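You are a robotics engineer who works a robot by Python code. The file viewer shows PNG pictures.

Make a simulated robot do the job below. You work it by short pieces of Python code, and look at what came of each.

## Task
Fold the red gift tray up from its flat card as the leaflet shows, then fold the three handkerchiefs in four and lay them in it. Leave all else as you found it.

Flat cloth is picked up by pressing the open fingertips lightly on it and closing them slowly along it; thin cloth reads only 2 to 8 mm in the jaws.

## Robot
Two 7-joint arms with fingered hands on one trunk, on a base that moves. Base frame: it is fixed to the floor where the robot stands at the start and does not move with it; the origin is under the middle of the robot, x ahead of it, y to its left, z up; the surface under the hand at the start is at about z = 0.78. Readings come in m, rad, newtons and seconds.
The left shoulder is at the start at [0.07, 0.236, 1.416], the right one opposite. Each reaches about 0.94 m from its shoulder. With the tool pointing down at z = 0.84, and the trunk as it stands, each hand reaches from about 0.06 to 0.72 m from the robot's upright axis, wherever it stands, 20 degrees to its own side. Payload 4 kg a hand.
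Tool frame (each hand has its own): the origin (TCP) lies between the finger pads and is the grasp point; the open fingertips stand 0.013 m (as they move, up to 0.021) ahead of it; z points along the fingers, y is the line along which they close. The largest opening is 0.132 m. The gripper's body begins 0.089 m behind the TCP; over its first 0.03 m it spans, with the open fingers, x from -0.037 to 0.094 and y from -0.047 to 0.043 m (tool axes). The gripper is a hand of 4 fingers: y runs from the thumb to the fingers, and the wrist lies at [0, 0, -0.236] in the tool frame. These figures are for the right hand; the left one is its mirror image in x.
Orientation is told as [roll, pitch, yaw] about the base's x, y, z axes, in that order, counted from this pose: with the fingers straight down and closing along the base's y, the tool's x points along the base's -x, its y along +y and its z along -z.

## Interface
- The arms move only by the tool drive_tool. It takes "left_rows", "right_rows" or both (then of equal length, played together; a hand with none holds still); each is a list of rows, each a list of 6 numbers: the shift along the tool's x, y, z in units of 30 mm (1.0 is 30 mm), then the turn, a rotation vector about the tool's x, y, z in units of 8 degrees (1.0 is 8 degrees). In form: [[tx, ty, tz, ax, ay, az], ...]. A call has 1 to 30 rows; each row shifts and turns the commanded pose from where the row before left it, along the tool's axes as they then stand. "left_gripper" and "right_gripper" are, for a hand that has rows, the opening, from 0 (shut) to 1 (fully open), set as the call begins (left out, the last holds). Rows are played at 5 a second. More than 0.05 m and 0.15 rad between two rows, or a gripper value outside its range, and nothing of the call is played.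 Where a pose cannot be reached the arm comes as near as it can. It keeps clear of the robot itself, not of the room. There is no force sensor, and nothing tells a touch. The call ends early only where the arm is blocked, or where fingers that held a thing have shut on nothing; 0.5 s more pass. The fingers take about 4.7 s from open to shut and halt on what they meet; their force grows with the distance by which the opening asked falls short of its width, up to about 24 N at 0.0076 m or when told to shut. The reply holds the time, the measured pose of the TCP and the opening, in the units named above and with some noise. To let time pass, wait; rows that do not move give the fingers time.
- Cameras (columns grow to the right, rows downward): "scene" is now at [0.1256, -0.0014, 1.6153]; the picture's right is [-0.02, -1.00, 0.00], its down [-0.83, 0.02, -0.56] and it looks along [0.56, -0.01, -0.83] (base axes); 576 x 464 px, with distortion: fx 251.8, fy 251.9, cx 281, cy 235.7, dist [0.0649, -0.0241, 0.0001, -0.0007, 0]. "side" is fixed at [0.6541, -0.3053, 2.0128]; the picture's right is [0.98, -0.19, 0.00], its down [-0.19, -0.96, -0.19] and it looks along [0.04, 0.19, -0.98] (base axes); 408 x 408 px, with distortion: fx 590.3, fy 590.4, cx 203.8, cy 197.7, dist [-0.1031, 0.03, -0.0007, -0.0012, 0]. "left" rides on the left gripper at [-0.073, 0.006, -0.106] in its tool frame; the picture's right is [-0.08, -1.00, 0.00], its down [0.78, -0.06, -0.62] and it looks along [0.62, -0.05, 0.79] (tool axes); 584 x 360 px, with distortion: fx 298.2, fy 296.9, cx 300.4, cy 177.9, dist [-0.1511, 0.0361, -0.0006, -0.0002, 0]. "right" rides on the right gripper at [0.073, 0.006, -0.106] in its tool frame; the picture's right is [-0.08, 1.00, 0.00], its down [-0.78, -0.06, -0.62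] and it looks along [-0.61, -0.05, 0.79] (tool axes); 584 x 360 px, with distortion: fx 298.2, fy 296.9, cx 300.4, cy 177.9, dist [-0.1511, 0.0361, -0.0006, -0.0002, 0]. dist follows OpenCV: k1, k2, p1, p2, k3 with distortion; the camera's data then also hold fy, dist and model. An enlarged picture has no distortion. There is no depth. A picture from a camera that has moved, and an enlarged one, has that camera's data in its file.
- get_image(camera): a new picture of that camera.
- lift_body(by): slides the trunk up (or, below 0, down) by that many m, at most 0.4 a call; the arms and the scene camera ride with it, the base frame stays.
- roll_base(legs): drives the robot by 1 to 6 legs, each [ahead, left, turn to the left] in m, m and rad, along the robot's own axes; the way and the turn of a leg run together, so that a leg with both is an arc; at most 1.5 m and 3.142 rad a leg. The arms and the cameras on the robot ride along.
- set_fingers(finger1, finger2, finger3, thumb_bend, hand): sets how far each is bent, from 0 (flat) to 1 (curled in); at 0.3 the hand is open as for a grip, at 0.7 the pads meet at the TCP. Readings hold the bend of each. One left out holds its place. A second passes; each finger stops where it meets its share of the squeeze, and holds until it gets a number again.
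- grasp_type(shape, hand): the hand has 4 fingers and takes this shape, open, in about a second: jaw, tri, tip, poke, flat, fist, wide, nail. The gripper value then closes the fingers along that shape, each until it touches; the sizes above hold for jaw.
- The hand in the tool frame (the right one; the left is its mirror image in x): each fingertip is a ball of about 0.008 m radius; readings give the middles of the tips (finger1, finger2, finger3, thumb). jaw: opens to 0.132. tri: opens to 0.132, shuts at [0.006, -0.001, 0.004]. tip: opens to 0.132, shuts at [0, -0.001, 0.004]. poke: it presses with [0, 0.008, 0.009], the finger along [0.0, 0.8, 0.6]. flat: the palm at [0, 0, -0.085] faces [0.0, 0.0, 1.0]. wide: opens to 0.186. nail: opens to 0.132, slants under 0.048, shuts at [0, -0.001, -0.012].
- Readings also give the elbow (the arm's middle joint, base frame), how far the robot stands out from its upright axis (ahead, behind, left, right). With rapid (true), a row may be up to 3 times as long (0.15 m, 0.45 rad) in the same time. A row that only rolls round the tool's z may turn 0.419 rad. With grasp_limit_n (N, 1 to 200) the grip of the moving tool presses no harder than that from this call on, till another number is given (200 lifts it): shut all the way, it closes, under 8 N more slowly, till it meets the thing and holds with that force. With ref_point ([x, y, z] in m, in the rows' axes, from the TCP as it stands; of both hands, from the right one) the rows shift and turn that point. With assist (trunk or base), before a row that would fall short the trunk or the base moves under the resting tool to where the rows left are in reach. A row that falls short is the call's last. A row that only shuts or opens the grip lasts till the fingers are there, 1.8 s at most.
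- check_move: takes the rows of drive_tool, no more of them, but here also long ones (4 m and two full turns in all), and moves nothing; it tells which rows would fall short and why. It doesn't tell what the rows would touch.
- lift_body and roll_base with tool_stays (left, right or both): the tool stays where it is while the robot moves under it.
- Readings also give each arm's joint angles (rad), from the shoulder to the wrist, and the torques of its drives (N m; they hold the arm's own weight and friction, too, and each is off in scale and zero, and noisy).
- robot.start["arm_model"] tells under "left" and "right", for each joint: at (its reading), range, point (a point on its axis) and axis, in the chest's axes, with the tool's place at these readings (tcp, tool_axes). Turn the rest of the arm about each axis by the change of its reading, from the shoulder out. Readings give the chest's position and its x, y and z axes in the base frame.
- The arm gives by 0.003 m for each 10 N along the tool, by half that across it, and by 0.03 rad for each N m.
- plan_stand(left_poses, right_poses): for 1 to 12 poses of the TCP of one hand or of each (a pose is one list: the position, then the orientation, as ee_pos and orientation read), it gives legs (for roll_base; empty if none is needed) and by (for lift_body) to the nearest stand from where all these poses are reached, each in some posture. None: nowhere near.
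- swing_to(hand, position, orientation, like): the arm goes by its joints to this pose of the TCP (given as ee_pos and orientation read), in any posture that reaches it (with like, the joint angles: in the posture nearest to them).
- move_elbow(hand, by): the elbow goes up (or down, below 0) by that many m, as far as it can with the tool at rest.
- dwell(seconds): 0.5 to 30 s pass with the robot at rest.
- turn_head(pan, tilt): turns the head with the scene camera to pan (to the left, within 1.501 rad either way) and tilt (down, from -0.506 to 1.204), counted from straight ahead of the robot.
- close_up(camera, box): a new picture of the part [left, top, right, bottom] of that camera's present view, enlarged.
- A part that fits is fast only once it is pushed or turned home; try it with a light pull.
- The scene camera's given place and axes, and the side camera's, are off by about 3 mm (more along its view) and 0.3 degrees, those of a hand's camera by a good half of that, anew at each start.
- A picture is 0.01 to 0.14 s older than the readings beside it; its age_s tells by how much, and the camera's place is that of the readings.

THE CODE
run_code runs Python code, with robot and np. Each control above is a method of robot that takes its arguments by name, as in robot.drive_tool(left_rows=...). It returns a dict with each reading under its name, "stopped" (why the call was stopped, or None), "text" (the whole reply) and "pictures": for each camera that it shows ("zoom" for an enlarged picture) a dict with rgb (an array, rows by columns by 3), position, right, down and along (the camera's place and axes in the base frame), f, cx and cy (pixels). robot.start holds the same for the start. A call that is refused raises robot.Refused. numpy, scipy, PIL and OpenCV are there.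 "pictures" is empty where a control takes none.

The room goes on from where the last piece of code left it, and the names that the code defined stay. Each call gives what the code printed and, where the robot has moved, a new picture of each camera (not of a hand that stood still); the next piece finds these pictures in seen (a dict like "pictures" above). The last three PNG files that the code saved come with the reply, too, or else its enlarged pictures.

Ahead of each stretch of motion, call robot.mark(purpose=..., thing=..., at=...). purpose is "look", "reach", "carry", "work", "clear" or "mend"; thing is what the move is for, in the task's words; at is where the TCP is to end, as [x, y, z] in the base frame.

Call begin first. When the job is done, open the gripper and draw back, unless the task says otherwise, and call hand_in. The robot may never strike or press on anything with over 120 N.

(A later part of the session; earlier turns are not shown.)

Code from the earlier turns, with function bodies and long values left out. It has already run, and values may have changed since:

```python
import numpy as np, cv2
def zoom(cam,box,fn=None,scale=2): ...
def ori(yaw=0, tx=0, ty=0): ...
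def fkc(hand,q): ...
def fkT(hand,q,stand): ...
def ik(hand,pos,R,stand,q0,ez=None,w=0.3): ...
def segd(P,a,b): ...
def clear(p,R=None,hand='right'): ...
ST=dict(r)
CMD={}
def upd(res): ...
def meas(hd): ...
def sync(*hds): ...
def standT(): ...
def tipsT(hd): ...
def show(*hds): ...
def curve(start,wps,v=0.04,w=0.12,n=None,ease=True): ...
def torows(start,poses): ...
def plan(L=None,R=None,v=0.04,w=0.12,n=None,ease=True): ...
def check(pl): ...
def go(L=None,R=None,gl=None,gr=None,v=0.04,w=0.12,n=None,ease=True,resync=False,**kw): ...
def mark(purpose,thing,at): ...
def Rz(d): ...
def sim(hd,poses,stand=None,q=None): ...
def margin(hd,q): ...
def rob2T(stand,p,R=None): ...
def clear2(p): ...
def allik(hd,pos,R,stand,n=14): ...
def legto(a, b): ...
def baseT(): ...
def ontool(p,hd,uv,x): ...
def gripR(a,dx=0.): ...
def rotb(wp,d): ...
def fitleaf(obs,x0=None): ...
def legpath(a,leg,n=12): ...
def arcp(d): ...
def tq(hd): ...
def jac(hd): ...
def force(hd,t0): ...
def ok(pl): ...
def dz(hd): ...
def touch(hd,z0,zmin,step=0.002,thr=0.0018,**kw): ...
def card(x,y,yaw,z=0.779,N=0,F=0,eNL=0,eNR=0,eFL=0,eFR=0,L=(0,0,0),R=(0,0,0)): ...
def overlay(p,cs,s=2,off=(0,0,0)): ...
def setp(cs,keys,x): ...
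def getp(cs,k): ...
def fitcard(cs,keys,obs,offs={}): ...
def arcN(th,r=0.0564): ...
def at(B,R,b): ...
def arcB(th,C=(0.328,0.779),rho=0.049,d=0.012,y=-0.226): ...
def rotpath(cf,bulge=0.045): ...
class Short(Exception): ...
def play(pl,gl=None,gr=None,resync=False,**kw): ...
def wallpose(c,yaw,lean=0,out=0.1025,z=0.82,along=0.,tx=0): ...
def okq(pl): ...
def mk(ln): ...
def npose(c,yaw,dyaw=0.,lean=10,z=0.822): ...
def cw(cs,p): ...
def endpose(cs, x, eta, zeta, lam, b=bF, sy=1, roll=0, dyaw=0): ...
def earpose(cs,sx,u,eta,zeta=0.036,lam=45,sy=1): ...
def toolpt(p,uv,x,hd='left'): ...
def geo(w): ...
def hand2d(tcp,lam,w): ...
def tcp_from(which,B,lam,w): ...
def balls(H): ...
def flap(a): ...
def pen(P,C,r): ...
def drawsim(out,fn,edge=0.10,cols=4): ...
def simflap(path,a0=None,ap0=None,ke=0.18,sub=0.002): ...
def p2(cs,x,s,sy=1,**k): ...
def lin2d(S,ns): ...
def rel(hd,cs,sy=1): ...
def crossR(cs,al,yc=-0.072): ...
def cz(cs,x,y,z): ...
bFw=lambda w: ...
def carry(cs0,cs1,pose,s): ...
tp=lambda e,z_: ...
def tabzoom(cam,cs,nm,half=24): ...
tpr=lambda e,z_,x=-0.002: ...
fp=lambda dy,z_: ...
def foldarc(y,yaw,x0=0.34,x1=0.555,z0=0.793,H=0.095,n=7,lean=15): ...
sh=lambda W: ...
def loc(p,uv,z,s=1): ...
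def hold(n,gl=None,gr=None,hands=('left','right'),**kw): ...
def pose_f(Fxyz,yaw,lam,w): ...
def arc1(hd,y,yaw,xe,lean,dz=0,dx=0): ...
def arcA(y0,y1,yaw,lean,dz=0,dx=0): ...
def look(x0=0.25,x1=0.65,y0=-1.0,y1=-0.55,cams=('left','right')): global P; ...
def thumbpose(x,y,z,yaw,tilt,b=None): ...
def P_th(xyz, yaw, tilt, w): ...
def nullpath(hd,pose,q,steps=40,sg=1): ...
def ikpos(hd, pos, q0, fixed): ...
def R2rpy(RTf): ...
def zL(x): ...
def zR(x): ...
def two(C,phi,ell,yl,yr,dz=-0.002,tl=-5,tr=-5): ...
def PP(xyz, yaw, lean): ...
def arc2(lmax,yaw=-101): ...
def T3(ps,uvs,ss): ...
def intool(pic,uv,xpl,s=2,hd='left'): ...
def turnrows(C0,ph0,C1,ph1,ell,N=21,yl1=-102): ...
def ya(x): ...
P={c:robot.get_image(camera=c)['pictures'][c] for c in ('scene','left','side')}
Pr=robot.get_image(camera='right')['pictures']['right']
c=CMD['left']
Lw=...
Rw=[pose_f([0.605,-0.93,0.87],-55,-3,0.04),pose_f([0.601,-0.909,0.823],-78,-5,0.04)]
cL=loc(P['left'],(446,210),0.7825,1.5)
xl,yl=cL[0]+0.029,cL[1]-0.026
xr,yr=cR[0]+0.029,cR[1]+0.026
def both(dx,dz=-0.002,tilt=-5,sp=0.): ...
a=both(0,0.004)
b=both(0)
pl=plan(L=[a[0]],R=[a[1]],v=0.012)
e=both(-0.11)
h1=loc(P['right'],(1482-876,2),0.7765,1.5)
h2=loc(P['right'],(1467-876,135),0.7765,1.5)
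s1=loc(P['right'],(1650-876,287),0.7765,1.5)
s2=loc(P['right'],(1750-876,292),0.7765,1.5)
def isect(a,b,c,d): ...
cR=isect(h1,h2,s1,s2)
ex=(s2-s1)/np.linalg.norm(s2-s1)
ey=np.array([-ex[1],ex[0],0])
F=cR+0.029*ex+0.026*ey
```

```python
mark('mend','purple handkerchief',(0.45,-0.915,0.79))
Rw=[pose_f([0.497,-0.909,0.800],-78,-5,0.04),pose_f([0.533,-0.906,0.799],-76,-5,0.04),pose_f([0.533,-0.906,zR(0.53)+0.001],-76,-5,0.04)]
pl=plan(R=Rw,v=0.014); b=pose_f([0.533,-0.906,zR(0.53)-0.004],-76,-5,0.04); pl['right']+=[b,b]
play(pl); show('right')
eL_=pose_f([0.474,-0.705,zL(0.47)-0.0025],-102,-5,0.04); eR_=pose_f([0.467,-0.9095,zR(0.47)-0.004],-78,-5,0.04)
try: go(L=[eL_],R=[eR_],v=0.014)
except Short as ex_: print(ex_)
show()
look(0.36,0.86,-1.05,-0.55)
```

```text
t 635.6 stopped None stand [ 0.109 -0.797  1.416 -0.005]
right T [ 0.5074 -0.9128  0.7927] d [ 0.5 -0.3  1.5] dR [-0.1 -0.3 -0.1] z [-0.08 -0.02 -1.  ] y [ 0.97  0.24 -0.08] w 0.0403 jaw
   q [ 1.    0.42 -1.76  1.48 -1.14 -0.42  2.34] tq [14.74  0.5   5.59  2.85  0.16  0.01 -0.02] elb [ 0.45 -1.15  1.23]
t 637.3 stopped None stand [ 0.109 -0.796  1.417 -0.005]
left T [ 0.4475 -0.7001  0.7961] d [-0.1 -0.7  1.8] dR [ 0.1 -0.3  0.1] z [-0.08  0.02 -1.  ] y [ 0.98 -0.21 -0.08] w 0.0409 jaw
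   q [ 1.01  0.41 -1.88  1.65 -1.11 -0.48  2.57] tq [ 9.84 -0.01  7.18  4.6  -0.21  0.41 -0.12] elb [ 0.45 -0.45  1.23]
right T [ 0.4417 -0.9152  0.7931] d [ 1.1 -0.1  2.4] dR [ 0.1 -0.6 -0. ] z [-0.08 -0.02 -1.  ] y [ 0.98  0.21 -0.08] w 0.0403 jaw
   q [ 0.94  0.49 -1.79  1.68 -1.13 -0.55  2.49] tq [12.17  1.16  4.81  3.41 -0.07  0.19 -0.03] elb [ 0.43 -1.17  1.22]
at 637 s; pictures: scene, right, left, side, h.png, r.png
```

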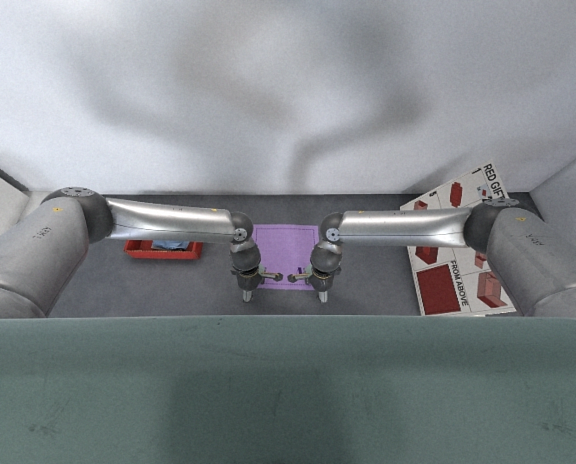

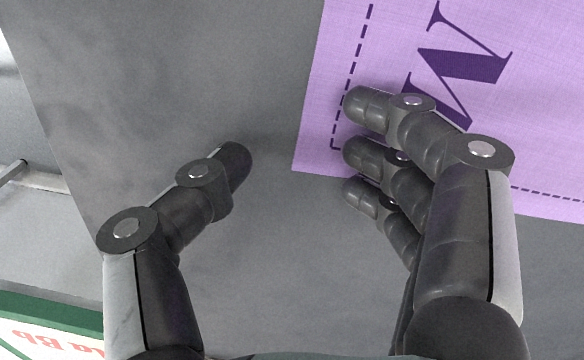

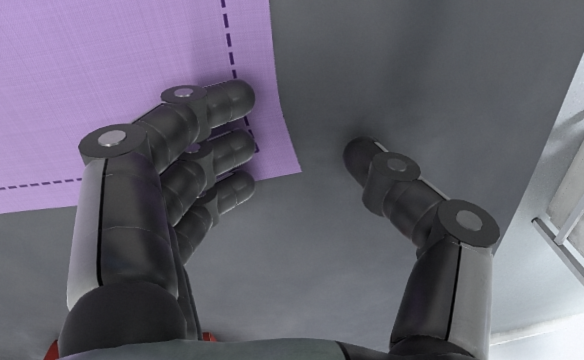

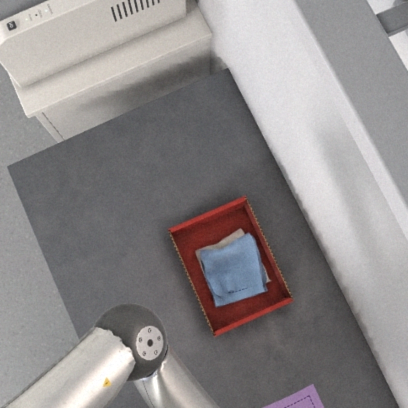

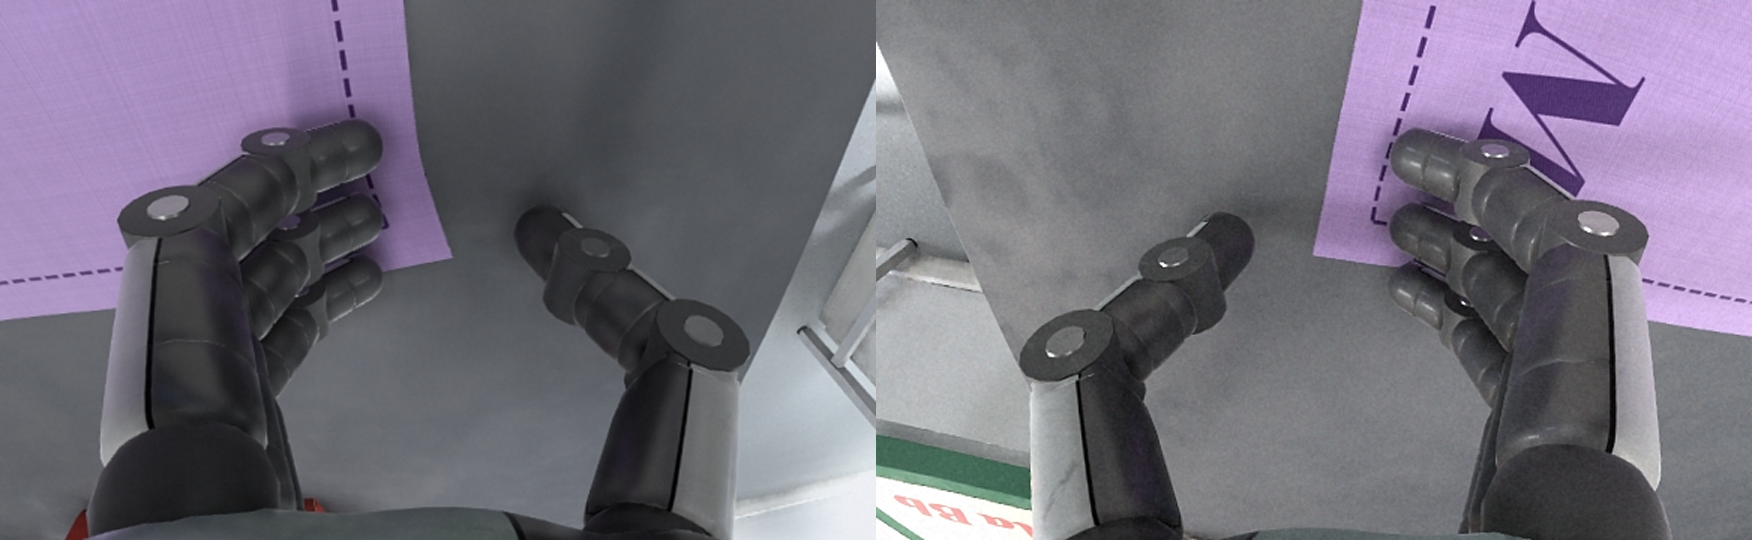

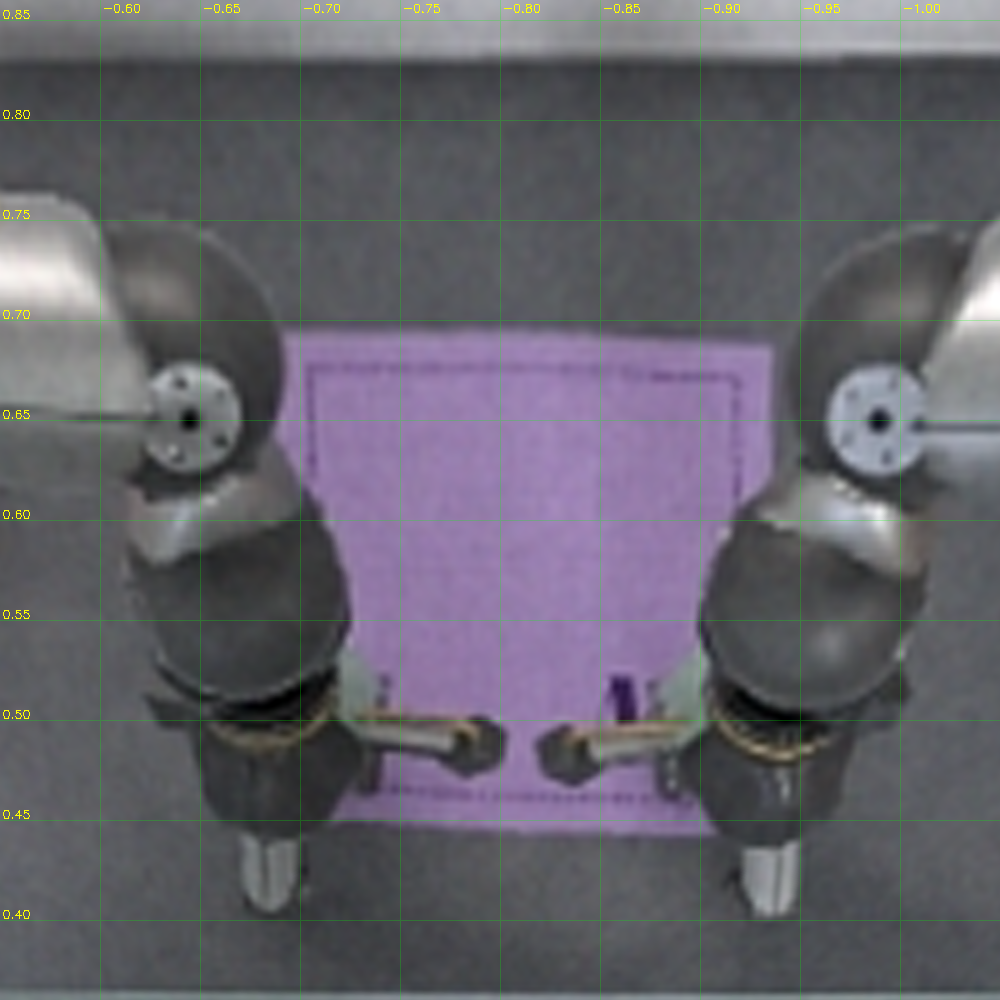

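```python
st=standT(); c0=dict(CMD); d0={k:meas(k)[0]-CMD[k][0] for k in CMD}
mark('work','purple handkerchief',(0.285,-0.80,0.782))
r=upd(robot.roll_base(legs=[legto((st[0],st[1],st[3]),(0.026,-0.794,0.0))])); print(r['stopped'])
s2=standT(); Rd=Rz(np.degrees(s2[3]-st[3]))
for k in c0: CMD[k]=(Rd@(c0[k][0]-np.array([st[0],st[1],0]))+np.array([s2[0],s2[1],0]),Rd@c0[k][1])
show(); print(np.round(tipsT('left')[1],4),np.round(tipsT('right')[1],4))
look(0.26,0.70,-1.05,-0.55)
```

```text
None
t 638.9 stopped None stand [ 0.026 -0.794  1.417  0.003]
left T [ 0.3657 -0.6964  0.7962] d [ 2.  -1.7  1.9] dR [ 0.1 -0.3 -0.1] z [-0.08  0.02 -1.  ] y [ 0.98 -0.2  -0.08] w 0.0409 jaw
   q [ 1.01  0.41 -1.88  1.65 -1.11 -0.48  2.56] tq [10.14  0.73  7.61  3.87  0.11  0.28 -0.22] elb [ 0.37 -0.45  1.23]
right T [ 0.3599 -0.9114  0.7931] d [ 1.4 -1.   2.4] dR [ 0.  -0.5 -0.1] z [-0.08 -0.02 -1.  ] y [ 0.97  0.21 -0.08] w 0.0403 jaw
   q [ 0.94  0.49 -1.79  1.67 -1.14 -0.54  2.48] tq [13.69  0.65  5.21  2.9   0.08  0.02  0.  ] elb [ 0.35 -1.17  1.22]
[ 0.3924 -0.702   0.7885] [ 0.3869 -0.9057  0.7856]
at 639 s; pictures: scene, right, left, side, h.png, r.png
```

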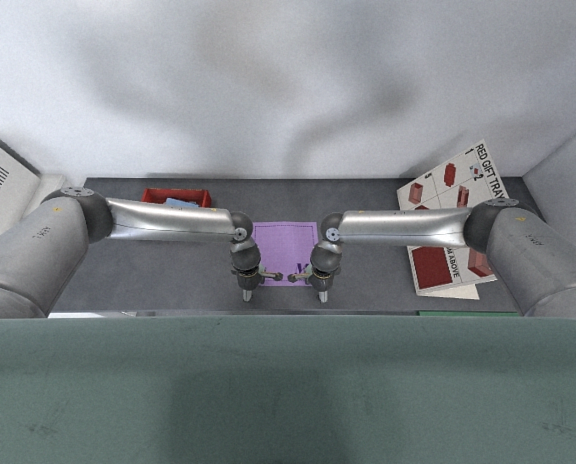

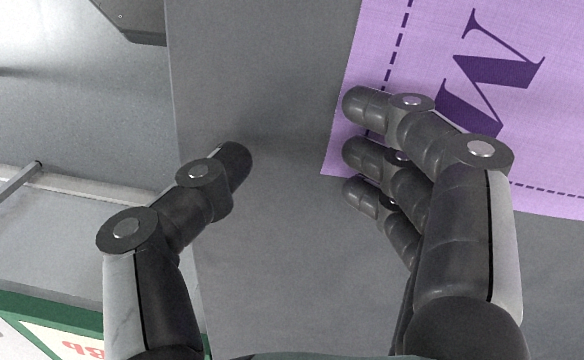

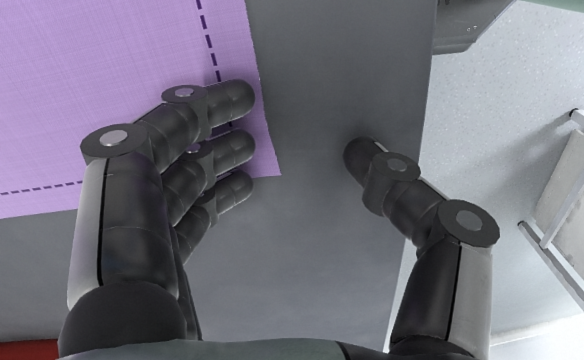

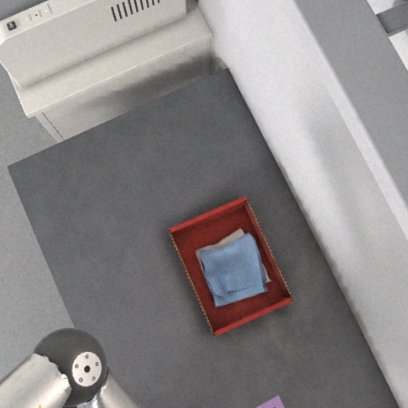

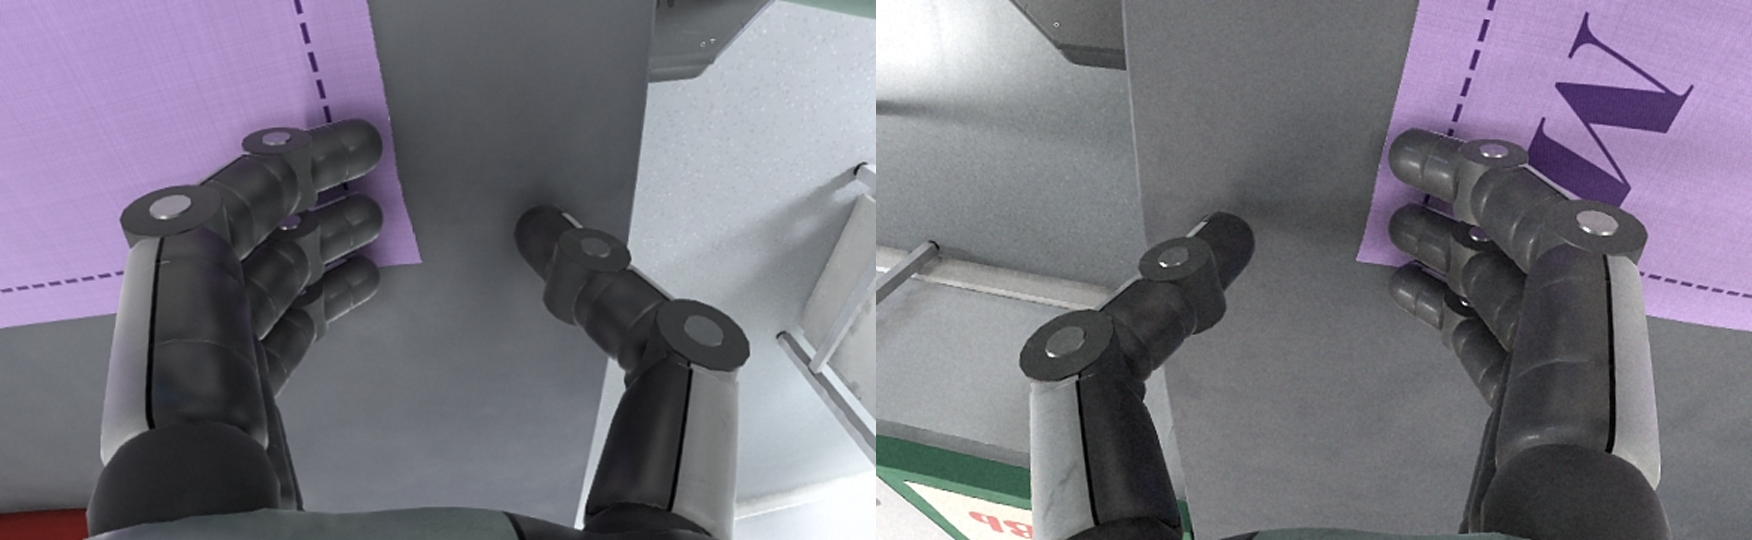

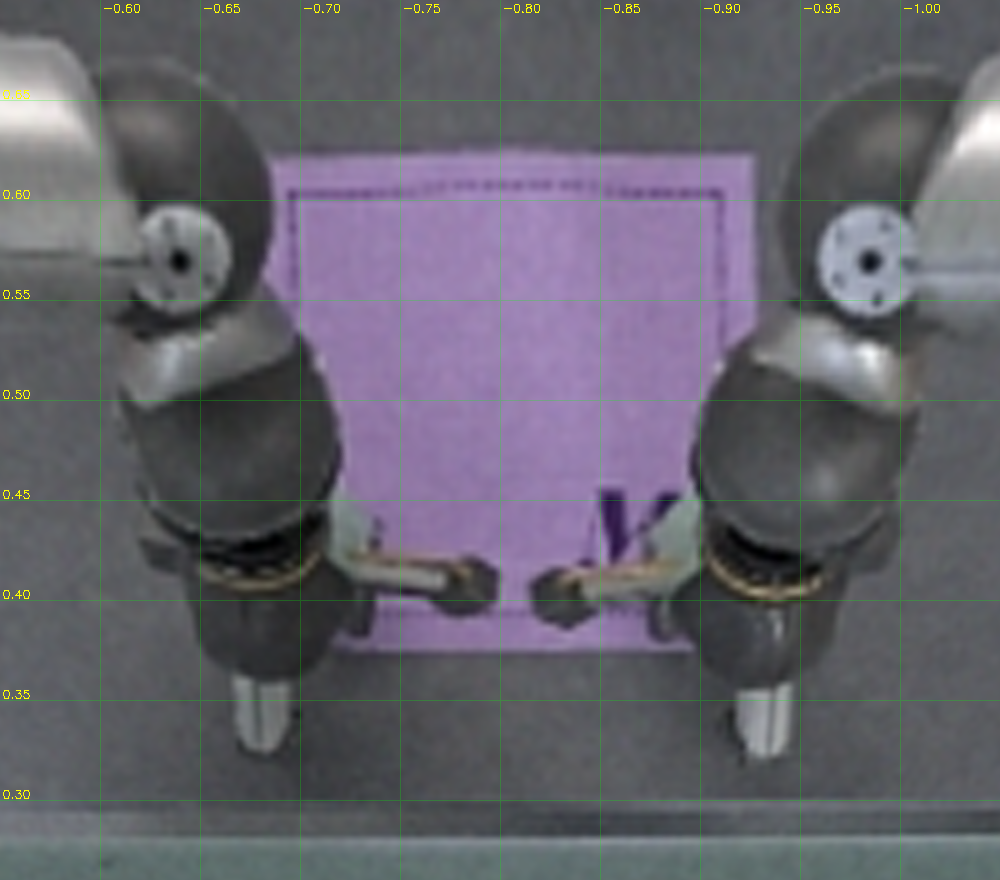

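```python
cL=loc(P['left'],(421,263),0.780,1.5); cR=loc(P['right'],(1356-876,260),0.7765,1.5); print(np.round(cL,4),np.round(cR,4))
xl,yl=cL[0]+0.031,cL[1]-0.026; xr,yr=cR[0]+0.031,cR[1]+0.026
print(xl,yl,xr,yr)
Lw=[pose_f([0.394,yl,0.796],-102,-5,0.04),pose_f([xl,yl,0.795],-102,-5,0.04),pose_f([xl,yl,zL(xl)-0.003],-102,-5,0.04)]
Rw=[pose_f([0.388,yr,0.794],-78,-5,0.04),pose_f([xr,yr,0.793],-78,-5,0.04),pose_f([xr,yr,zR(xr)-0.004],-78,-5,0.04)]
pl={'left':Lw+[Lw[-1]],'right':Rw+[Rw[-1]]}
N=12
for i in range(1,N+1):
    u=min(1,i/(N-1)); u=u*u*(3-2*u)*0.5+u*0.5
    a=xl+(0.3095-xl)*u; b=xr+(0.3035-xr)*u
    tl=np.interp(a,[0.3095,0.315,0.328,0.345],[23,18,6,-5]) if i<N else 24
    pl['left'].append(pose_f([a,yl,zL(a)-0.0028],-102,tl,0.04)); pl['right'].append(pose_f([b,yr,zR(b)-0.0035],-78,tl,0.04))
    p_,R_=pl['left'][-1]; print(i,round(a,4),round(tl,1),np.round(p_+R_@np.array([0,-0.0285,0.004]),3))
print(okq(pl))
```

```text
[ 0.3781 -0.6769  0.78  ] [ 0.3708 -0.93    0.7765]
0.40906263037508395 -0.7028908289228205 0.40177018632707306 -0.9039927468558809
1 0.4034 -5.0 [ 0.349 -0.691  0.792]
2 0.3957 -5.0 [ 0.341 -0.691  0.791]
3 0.3864 -5.0 [ 0.332 -0.691  0.791]
4 0.376 -5.0 [ 0.322 -0.691  0.791]
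5 0.3649 -5.0 [ 0.31  -0.691  0.791]
6 0.3536 -5.0 [ 0.299 -0.691  0.791]
7 0.3426 -3.4 [ 0.288 -0.691  0.789]
8 0.3322 3.3 [ 0.277 -0.691  0.782]
9 0.3229 10.7 [ 0.269 -0.691  0.775]
10 0.3152 17.8 [ 0.263 -0.692  0.768]
11 0.3095 23.0 [ 0.259 -0.692  0.763]
12 0.3095 24 [ 0.259 -0.692  0.763]
(True, '')
at 639 s; pictures: scene, side
```

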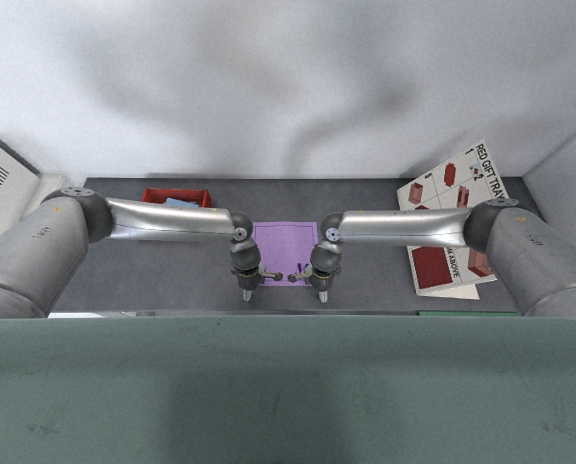

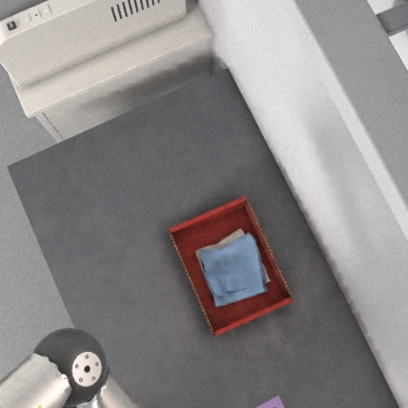

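```python
try: play(pl)
except Short as e: print(e)
show(); print(np.round(tipsT('left'),4)); print(np.round(tipsT('right'),4))
look(0.26,0.62,-1.05,-0.55)
```

```text
t 642.8 stopped None stand [ 0.026 -0.795  1.418  0.003]
left T [ 0.2864 -0.6992  0.7811] d [ 3.4 -2.   3.3] dR [ 0.1 -0.5 -0. ] z [ 0.41 -0.08 -0.91] y [ 0.89 -0.19  0.42] w 0.0406 jaw
   q [ 1.01  0.36 -2.49  1.95 -0.11 -1.22  2.34] tq [ 7.12  0.71  4.48  6.95  0.04  0.31 -0.07] elb [ 0.36 -0.46  1.22]
right T [ 0.2782 -0.9097  0.779 ] d [ 1.3 -0.1  3.1] dR [-0.  -0.4 -0.4] z [ 0.4   0.08 -0.91] y [0.89 0.18 0.41] w 0.0409 jaw
   q [ 1.    0.41 -2.56  1.97  0.12 -1.22  2.14] tq [8.51 1.61 2.08 4.73 0.16 0.09 0.01] elb [ 0.35 -1.15  1.22]
[[ 0.3098 -0.7281  0.7889]
 [ 0.3133 -0.705   0.7877]
 [ 0.3173 -0.6834  0.7883]
 [ 0.2623 -0.6939  0.7663]]
[[ 0.3005 -0.8812  0.7859]
 [ 0.306  -0.904   0.7856]
 [ 0.3095 -0.9265  0.7859]
 [ 0.2527 -0.9155  0.7635]]
at 643 s; pictures: scene, right, left, side, h.png, r.png
```

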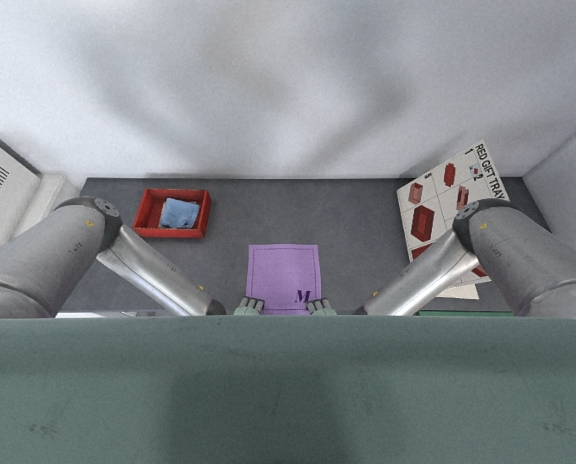

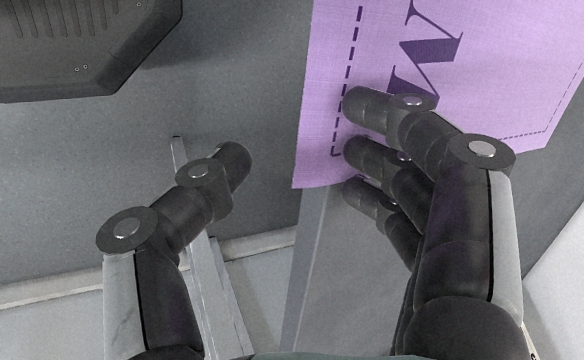

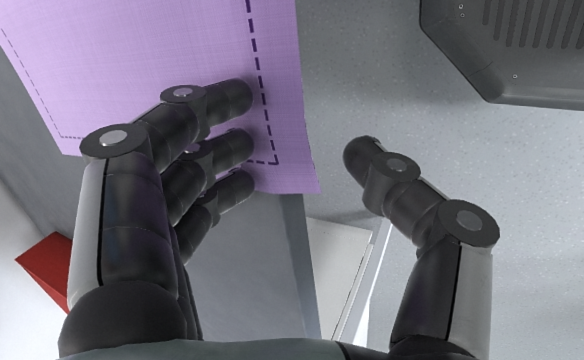

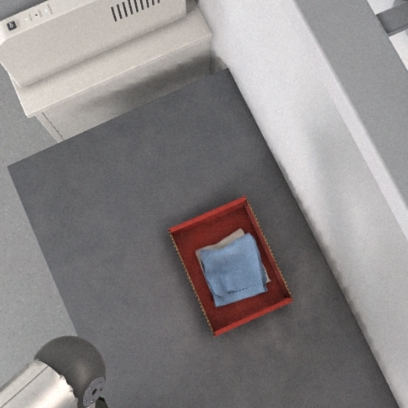

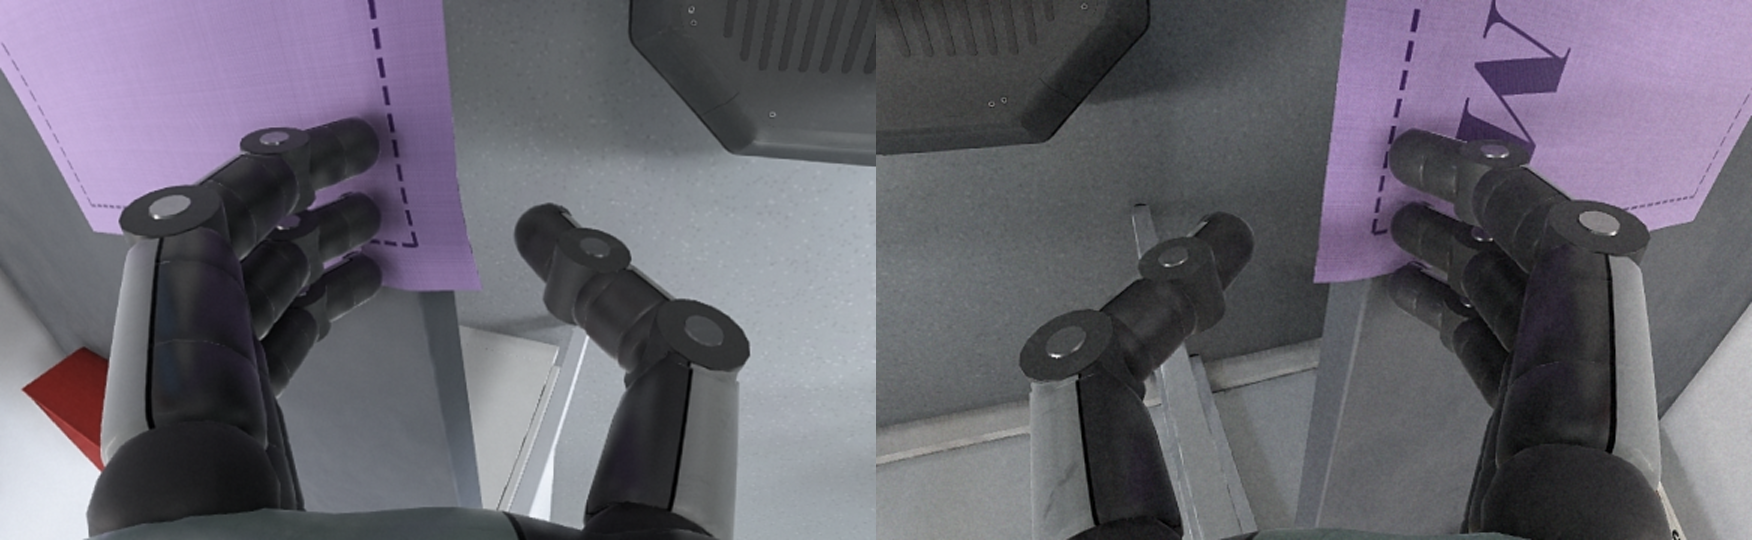

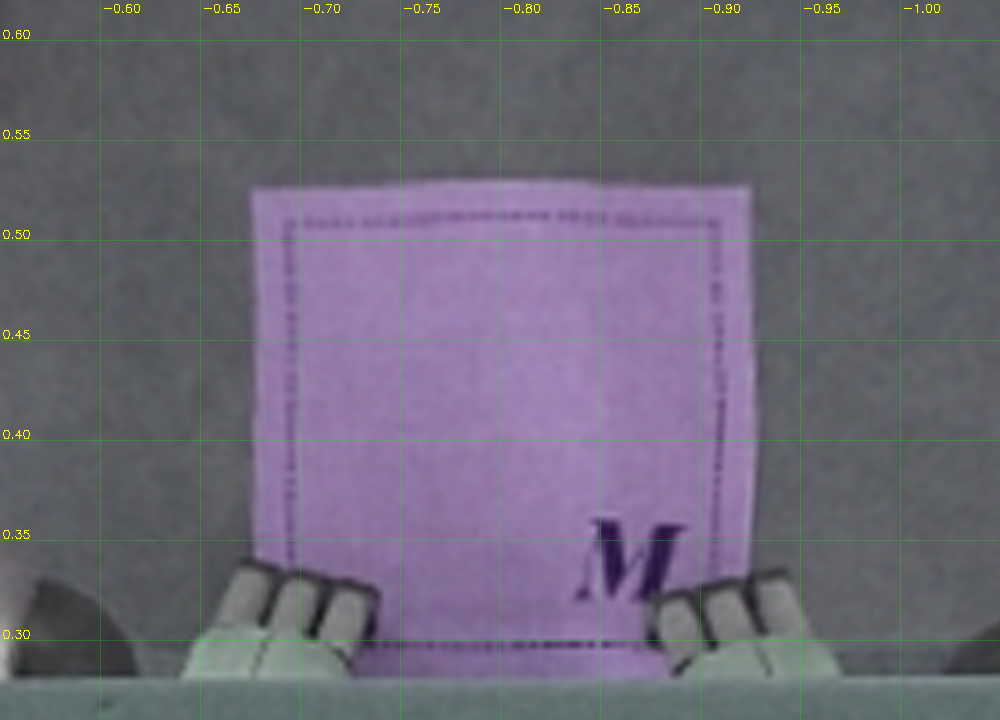

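```python
us=np.linspace(0,1,8)[1:]
Lr=[pose_f([0.3085-0.004*u,yl,0.7850+0.0040*u*u],-102,24,0.04*(1-u)) for u in us]; Lr+=[Lr[-1]]*2
Rr=[pose_f([0.3030-0.0035*u,yr,0.7835+0.0042*u*u],-78,24,0.04*(1-u)) for u in us]; Rr+=[Rr[-1]]*2
mark('work','purple handkerchief',(0.30,-0.80,0.79))
try: play({'left':Lr,'right':Rr},gl=0,gr=0,grasp_limit_n=14)
except Short as e: print(e)
print(ST['left_bend'],ST['right_bend'])
look(0.26,0.62,-1.05,-0.55)
```

```text
[0.73, 0.69, 0.73, 0.7] [0.71, 0.7, 0.71, 0.7]
at 646 s; pictures: scene, right, left, side, h.png, r.png
```

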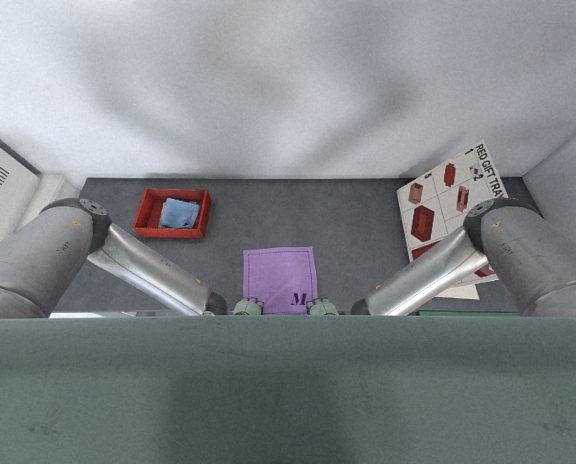

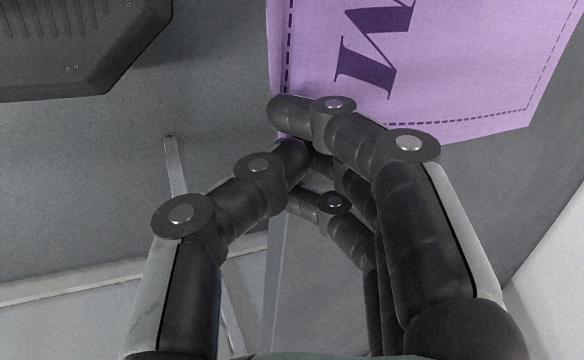

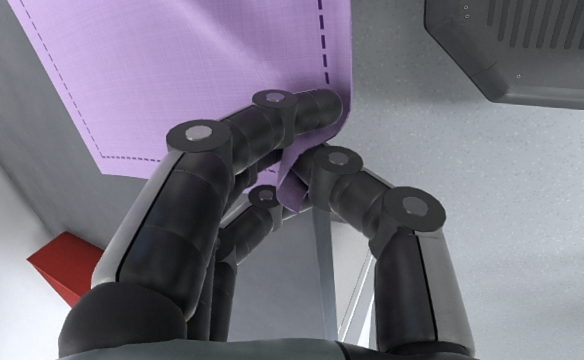

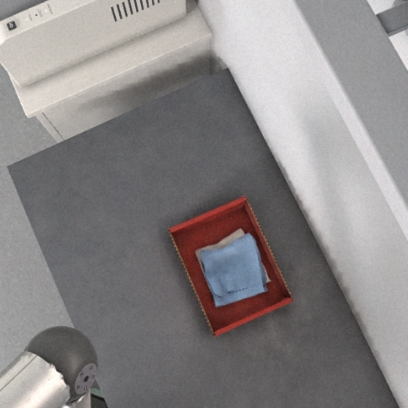

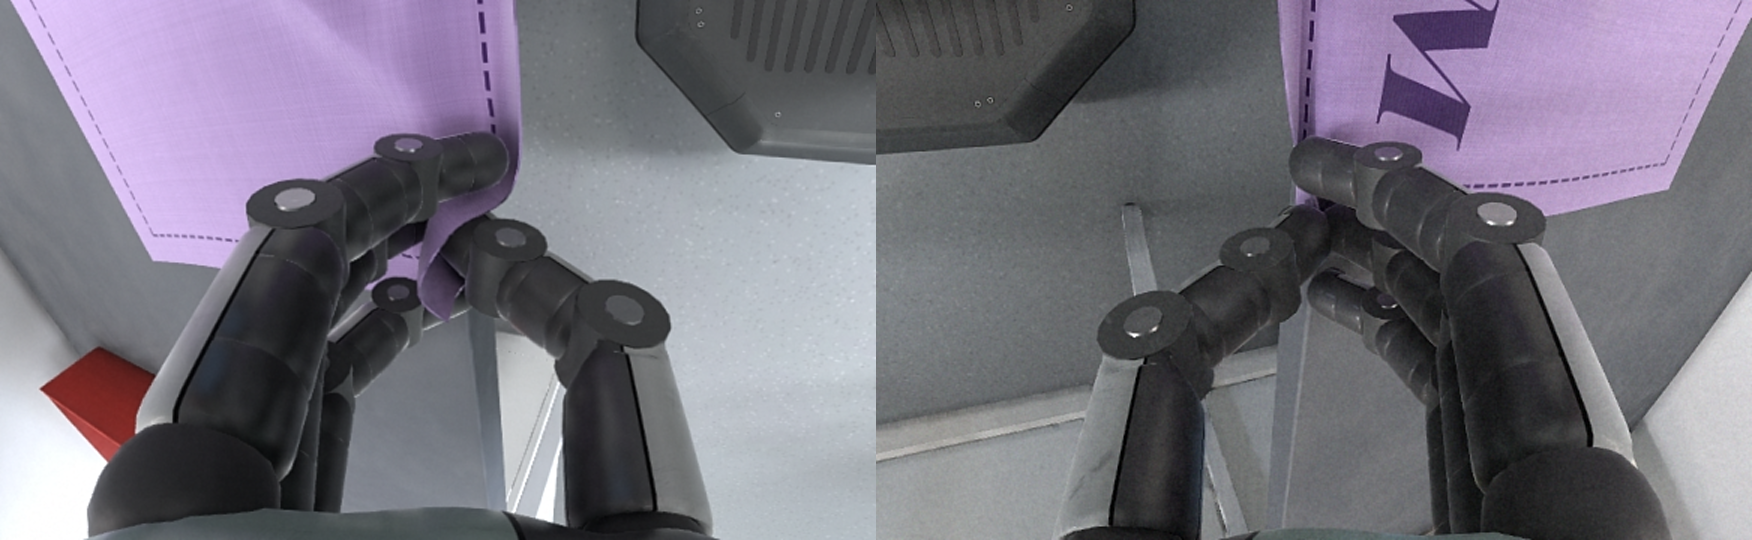

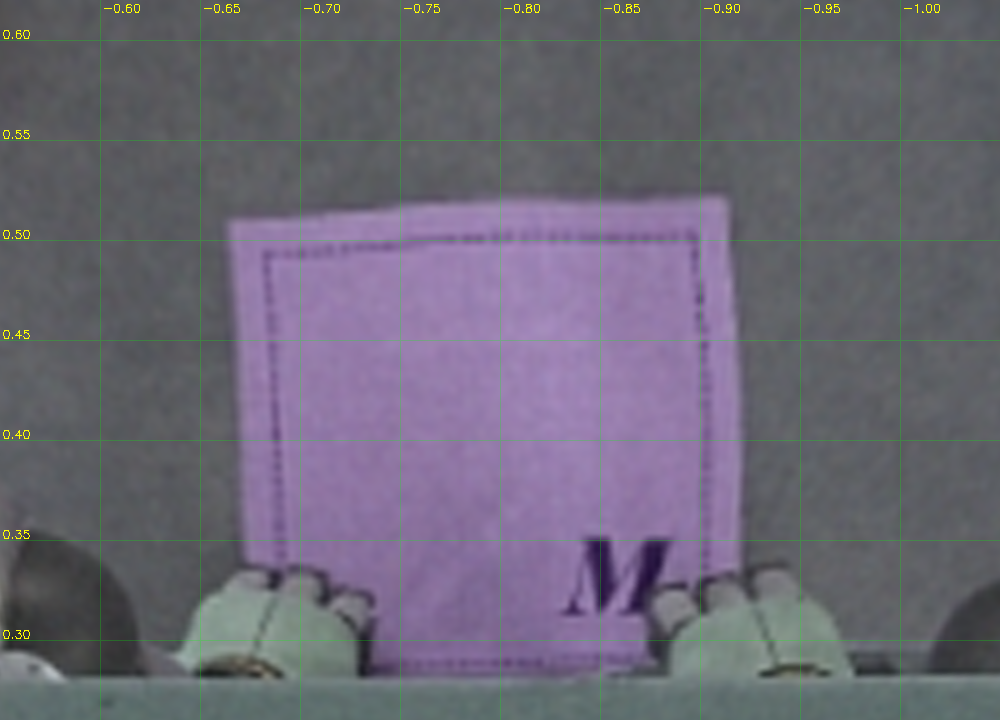

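```python
za=zoom('right',(220,40,420,240),'za.png',2); show('right'); print(np.round(tipsT('right'),4))
```

```text
t 645.0 stopped None stand [ 0.026 -0.795  1.418  0.003]
right T [ 0.2929 -0.9066  0.791 ] d [ 2.1 -0.8  1.8] dR [-0.2 -0.6 -0.3] z [ 0.41  0.08 -0.91] y [0.89 0.19 0.42] w 0.0 jaw
   q [ 1.    0.46 -2.48  1.99  0.05 -1.22  2.12] tq [10.69  0.32  3.17  5.21  0.57 -0.23  0.03] elb [ 0.35 -1.17  1.22]
[[ 0.2947 -0.8829  0.7887]
 [ 0.3016 -0.9051  0.7868]
 [ 0.3037 -0.928   0.7886]
 [ 0.2885 -0.9078  0.7839]]
at 646 s; pictures: za.png
```

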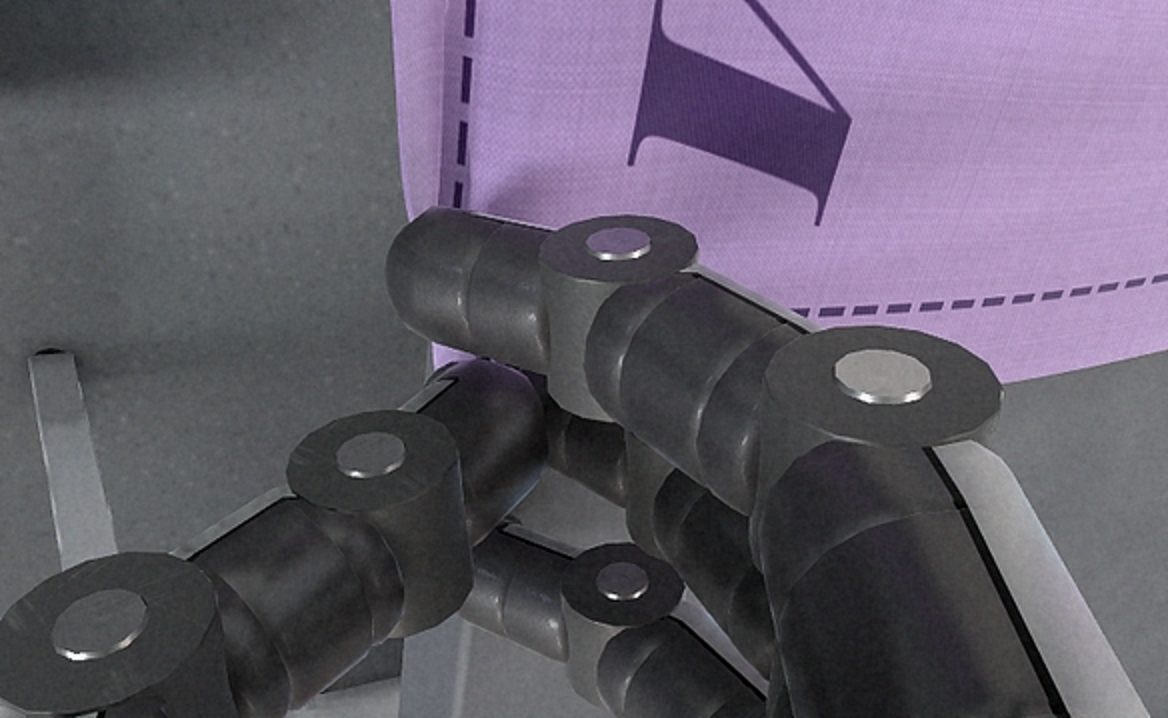

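```python
mark('mend','purple handkerchief',(0.285,-0.905,0.79))
upd(robot.set_fingers(finger1=0.66,finger3=0.66,hand='left'))
rows=[pose_f([0.2995+0.016*u,yr,0.7877+0.008*min(1,u*3)],-78,24,0.04*u) for u in np.linspace(0,1,8)[1:]]
try: play({'right':rows},gr=0.04/0.132)
except Short as e: print(e)
show(); print(ST['left_bend'])
look(0.26,0.62,-1.05,-0.55); za=zoom('right',(220,20,420,240),'za.png',2)
```

```text
t 648.9 stopped None stand [ 0.026 -0.794  1.418  0.003]
left T [ 0.2979 -0.7022  0.7921] d [ 2.1 -1.2  1.6] dR [ 0.2 -0.2 -0. ] z [ 0.4  -0.08 -0.91] y [ 0.89 -0.19  0.41] w 0.0133 fingers
   q [ 1.    0.41 -2.41  1.97 -0.19 -1.22  2.32] tq [ 8.8   0.48  6.58  6.59  0.71 -0.41 -0.11] elb [ 0.35 -0.44  1.22]
right T [ 0.2909 -0.9101  0.7915] d [ 2.  -0.4  2.4] dR [-0.2 -0.6 -0.3] z [ 0.41  0.08 -0.91] y [0.89 0.19 0.42] w 0.0397 jaw
   q [ 1.01  0.46 -2.51  2.    0.08 -1.22  2.12] tq [ 9.85  0.52  2.91  5.17  0.64 -0.32  0.01] elb [ 0.35 -1.17  1.23]
[0.66, 0.66, 0.66, 0.7]
at 649 s; pictures: scene, right, left, side, h.png, r.png, za.png
```

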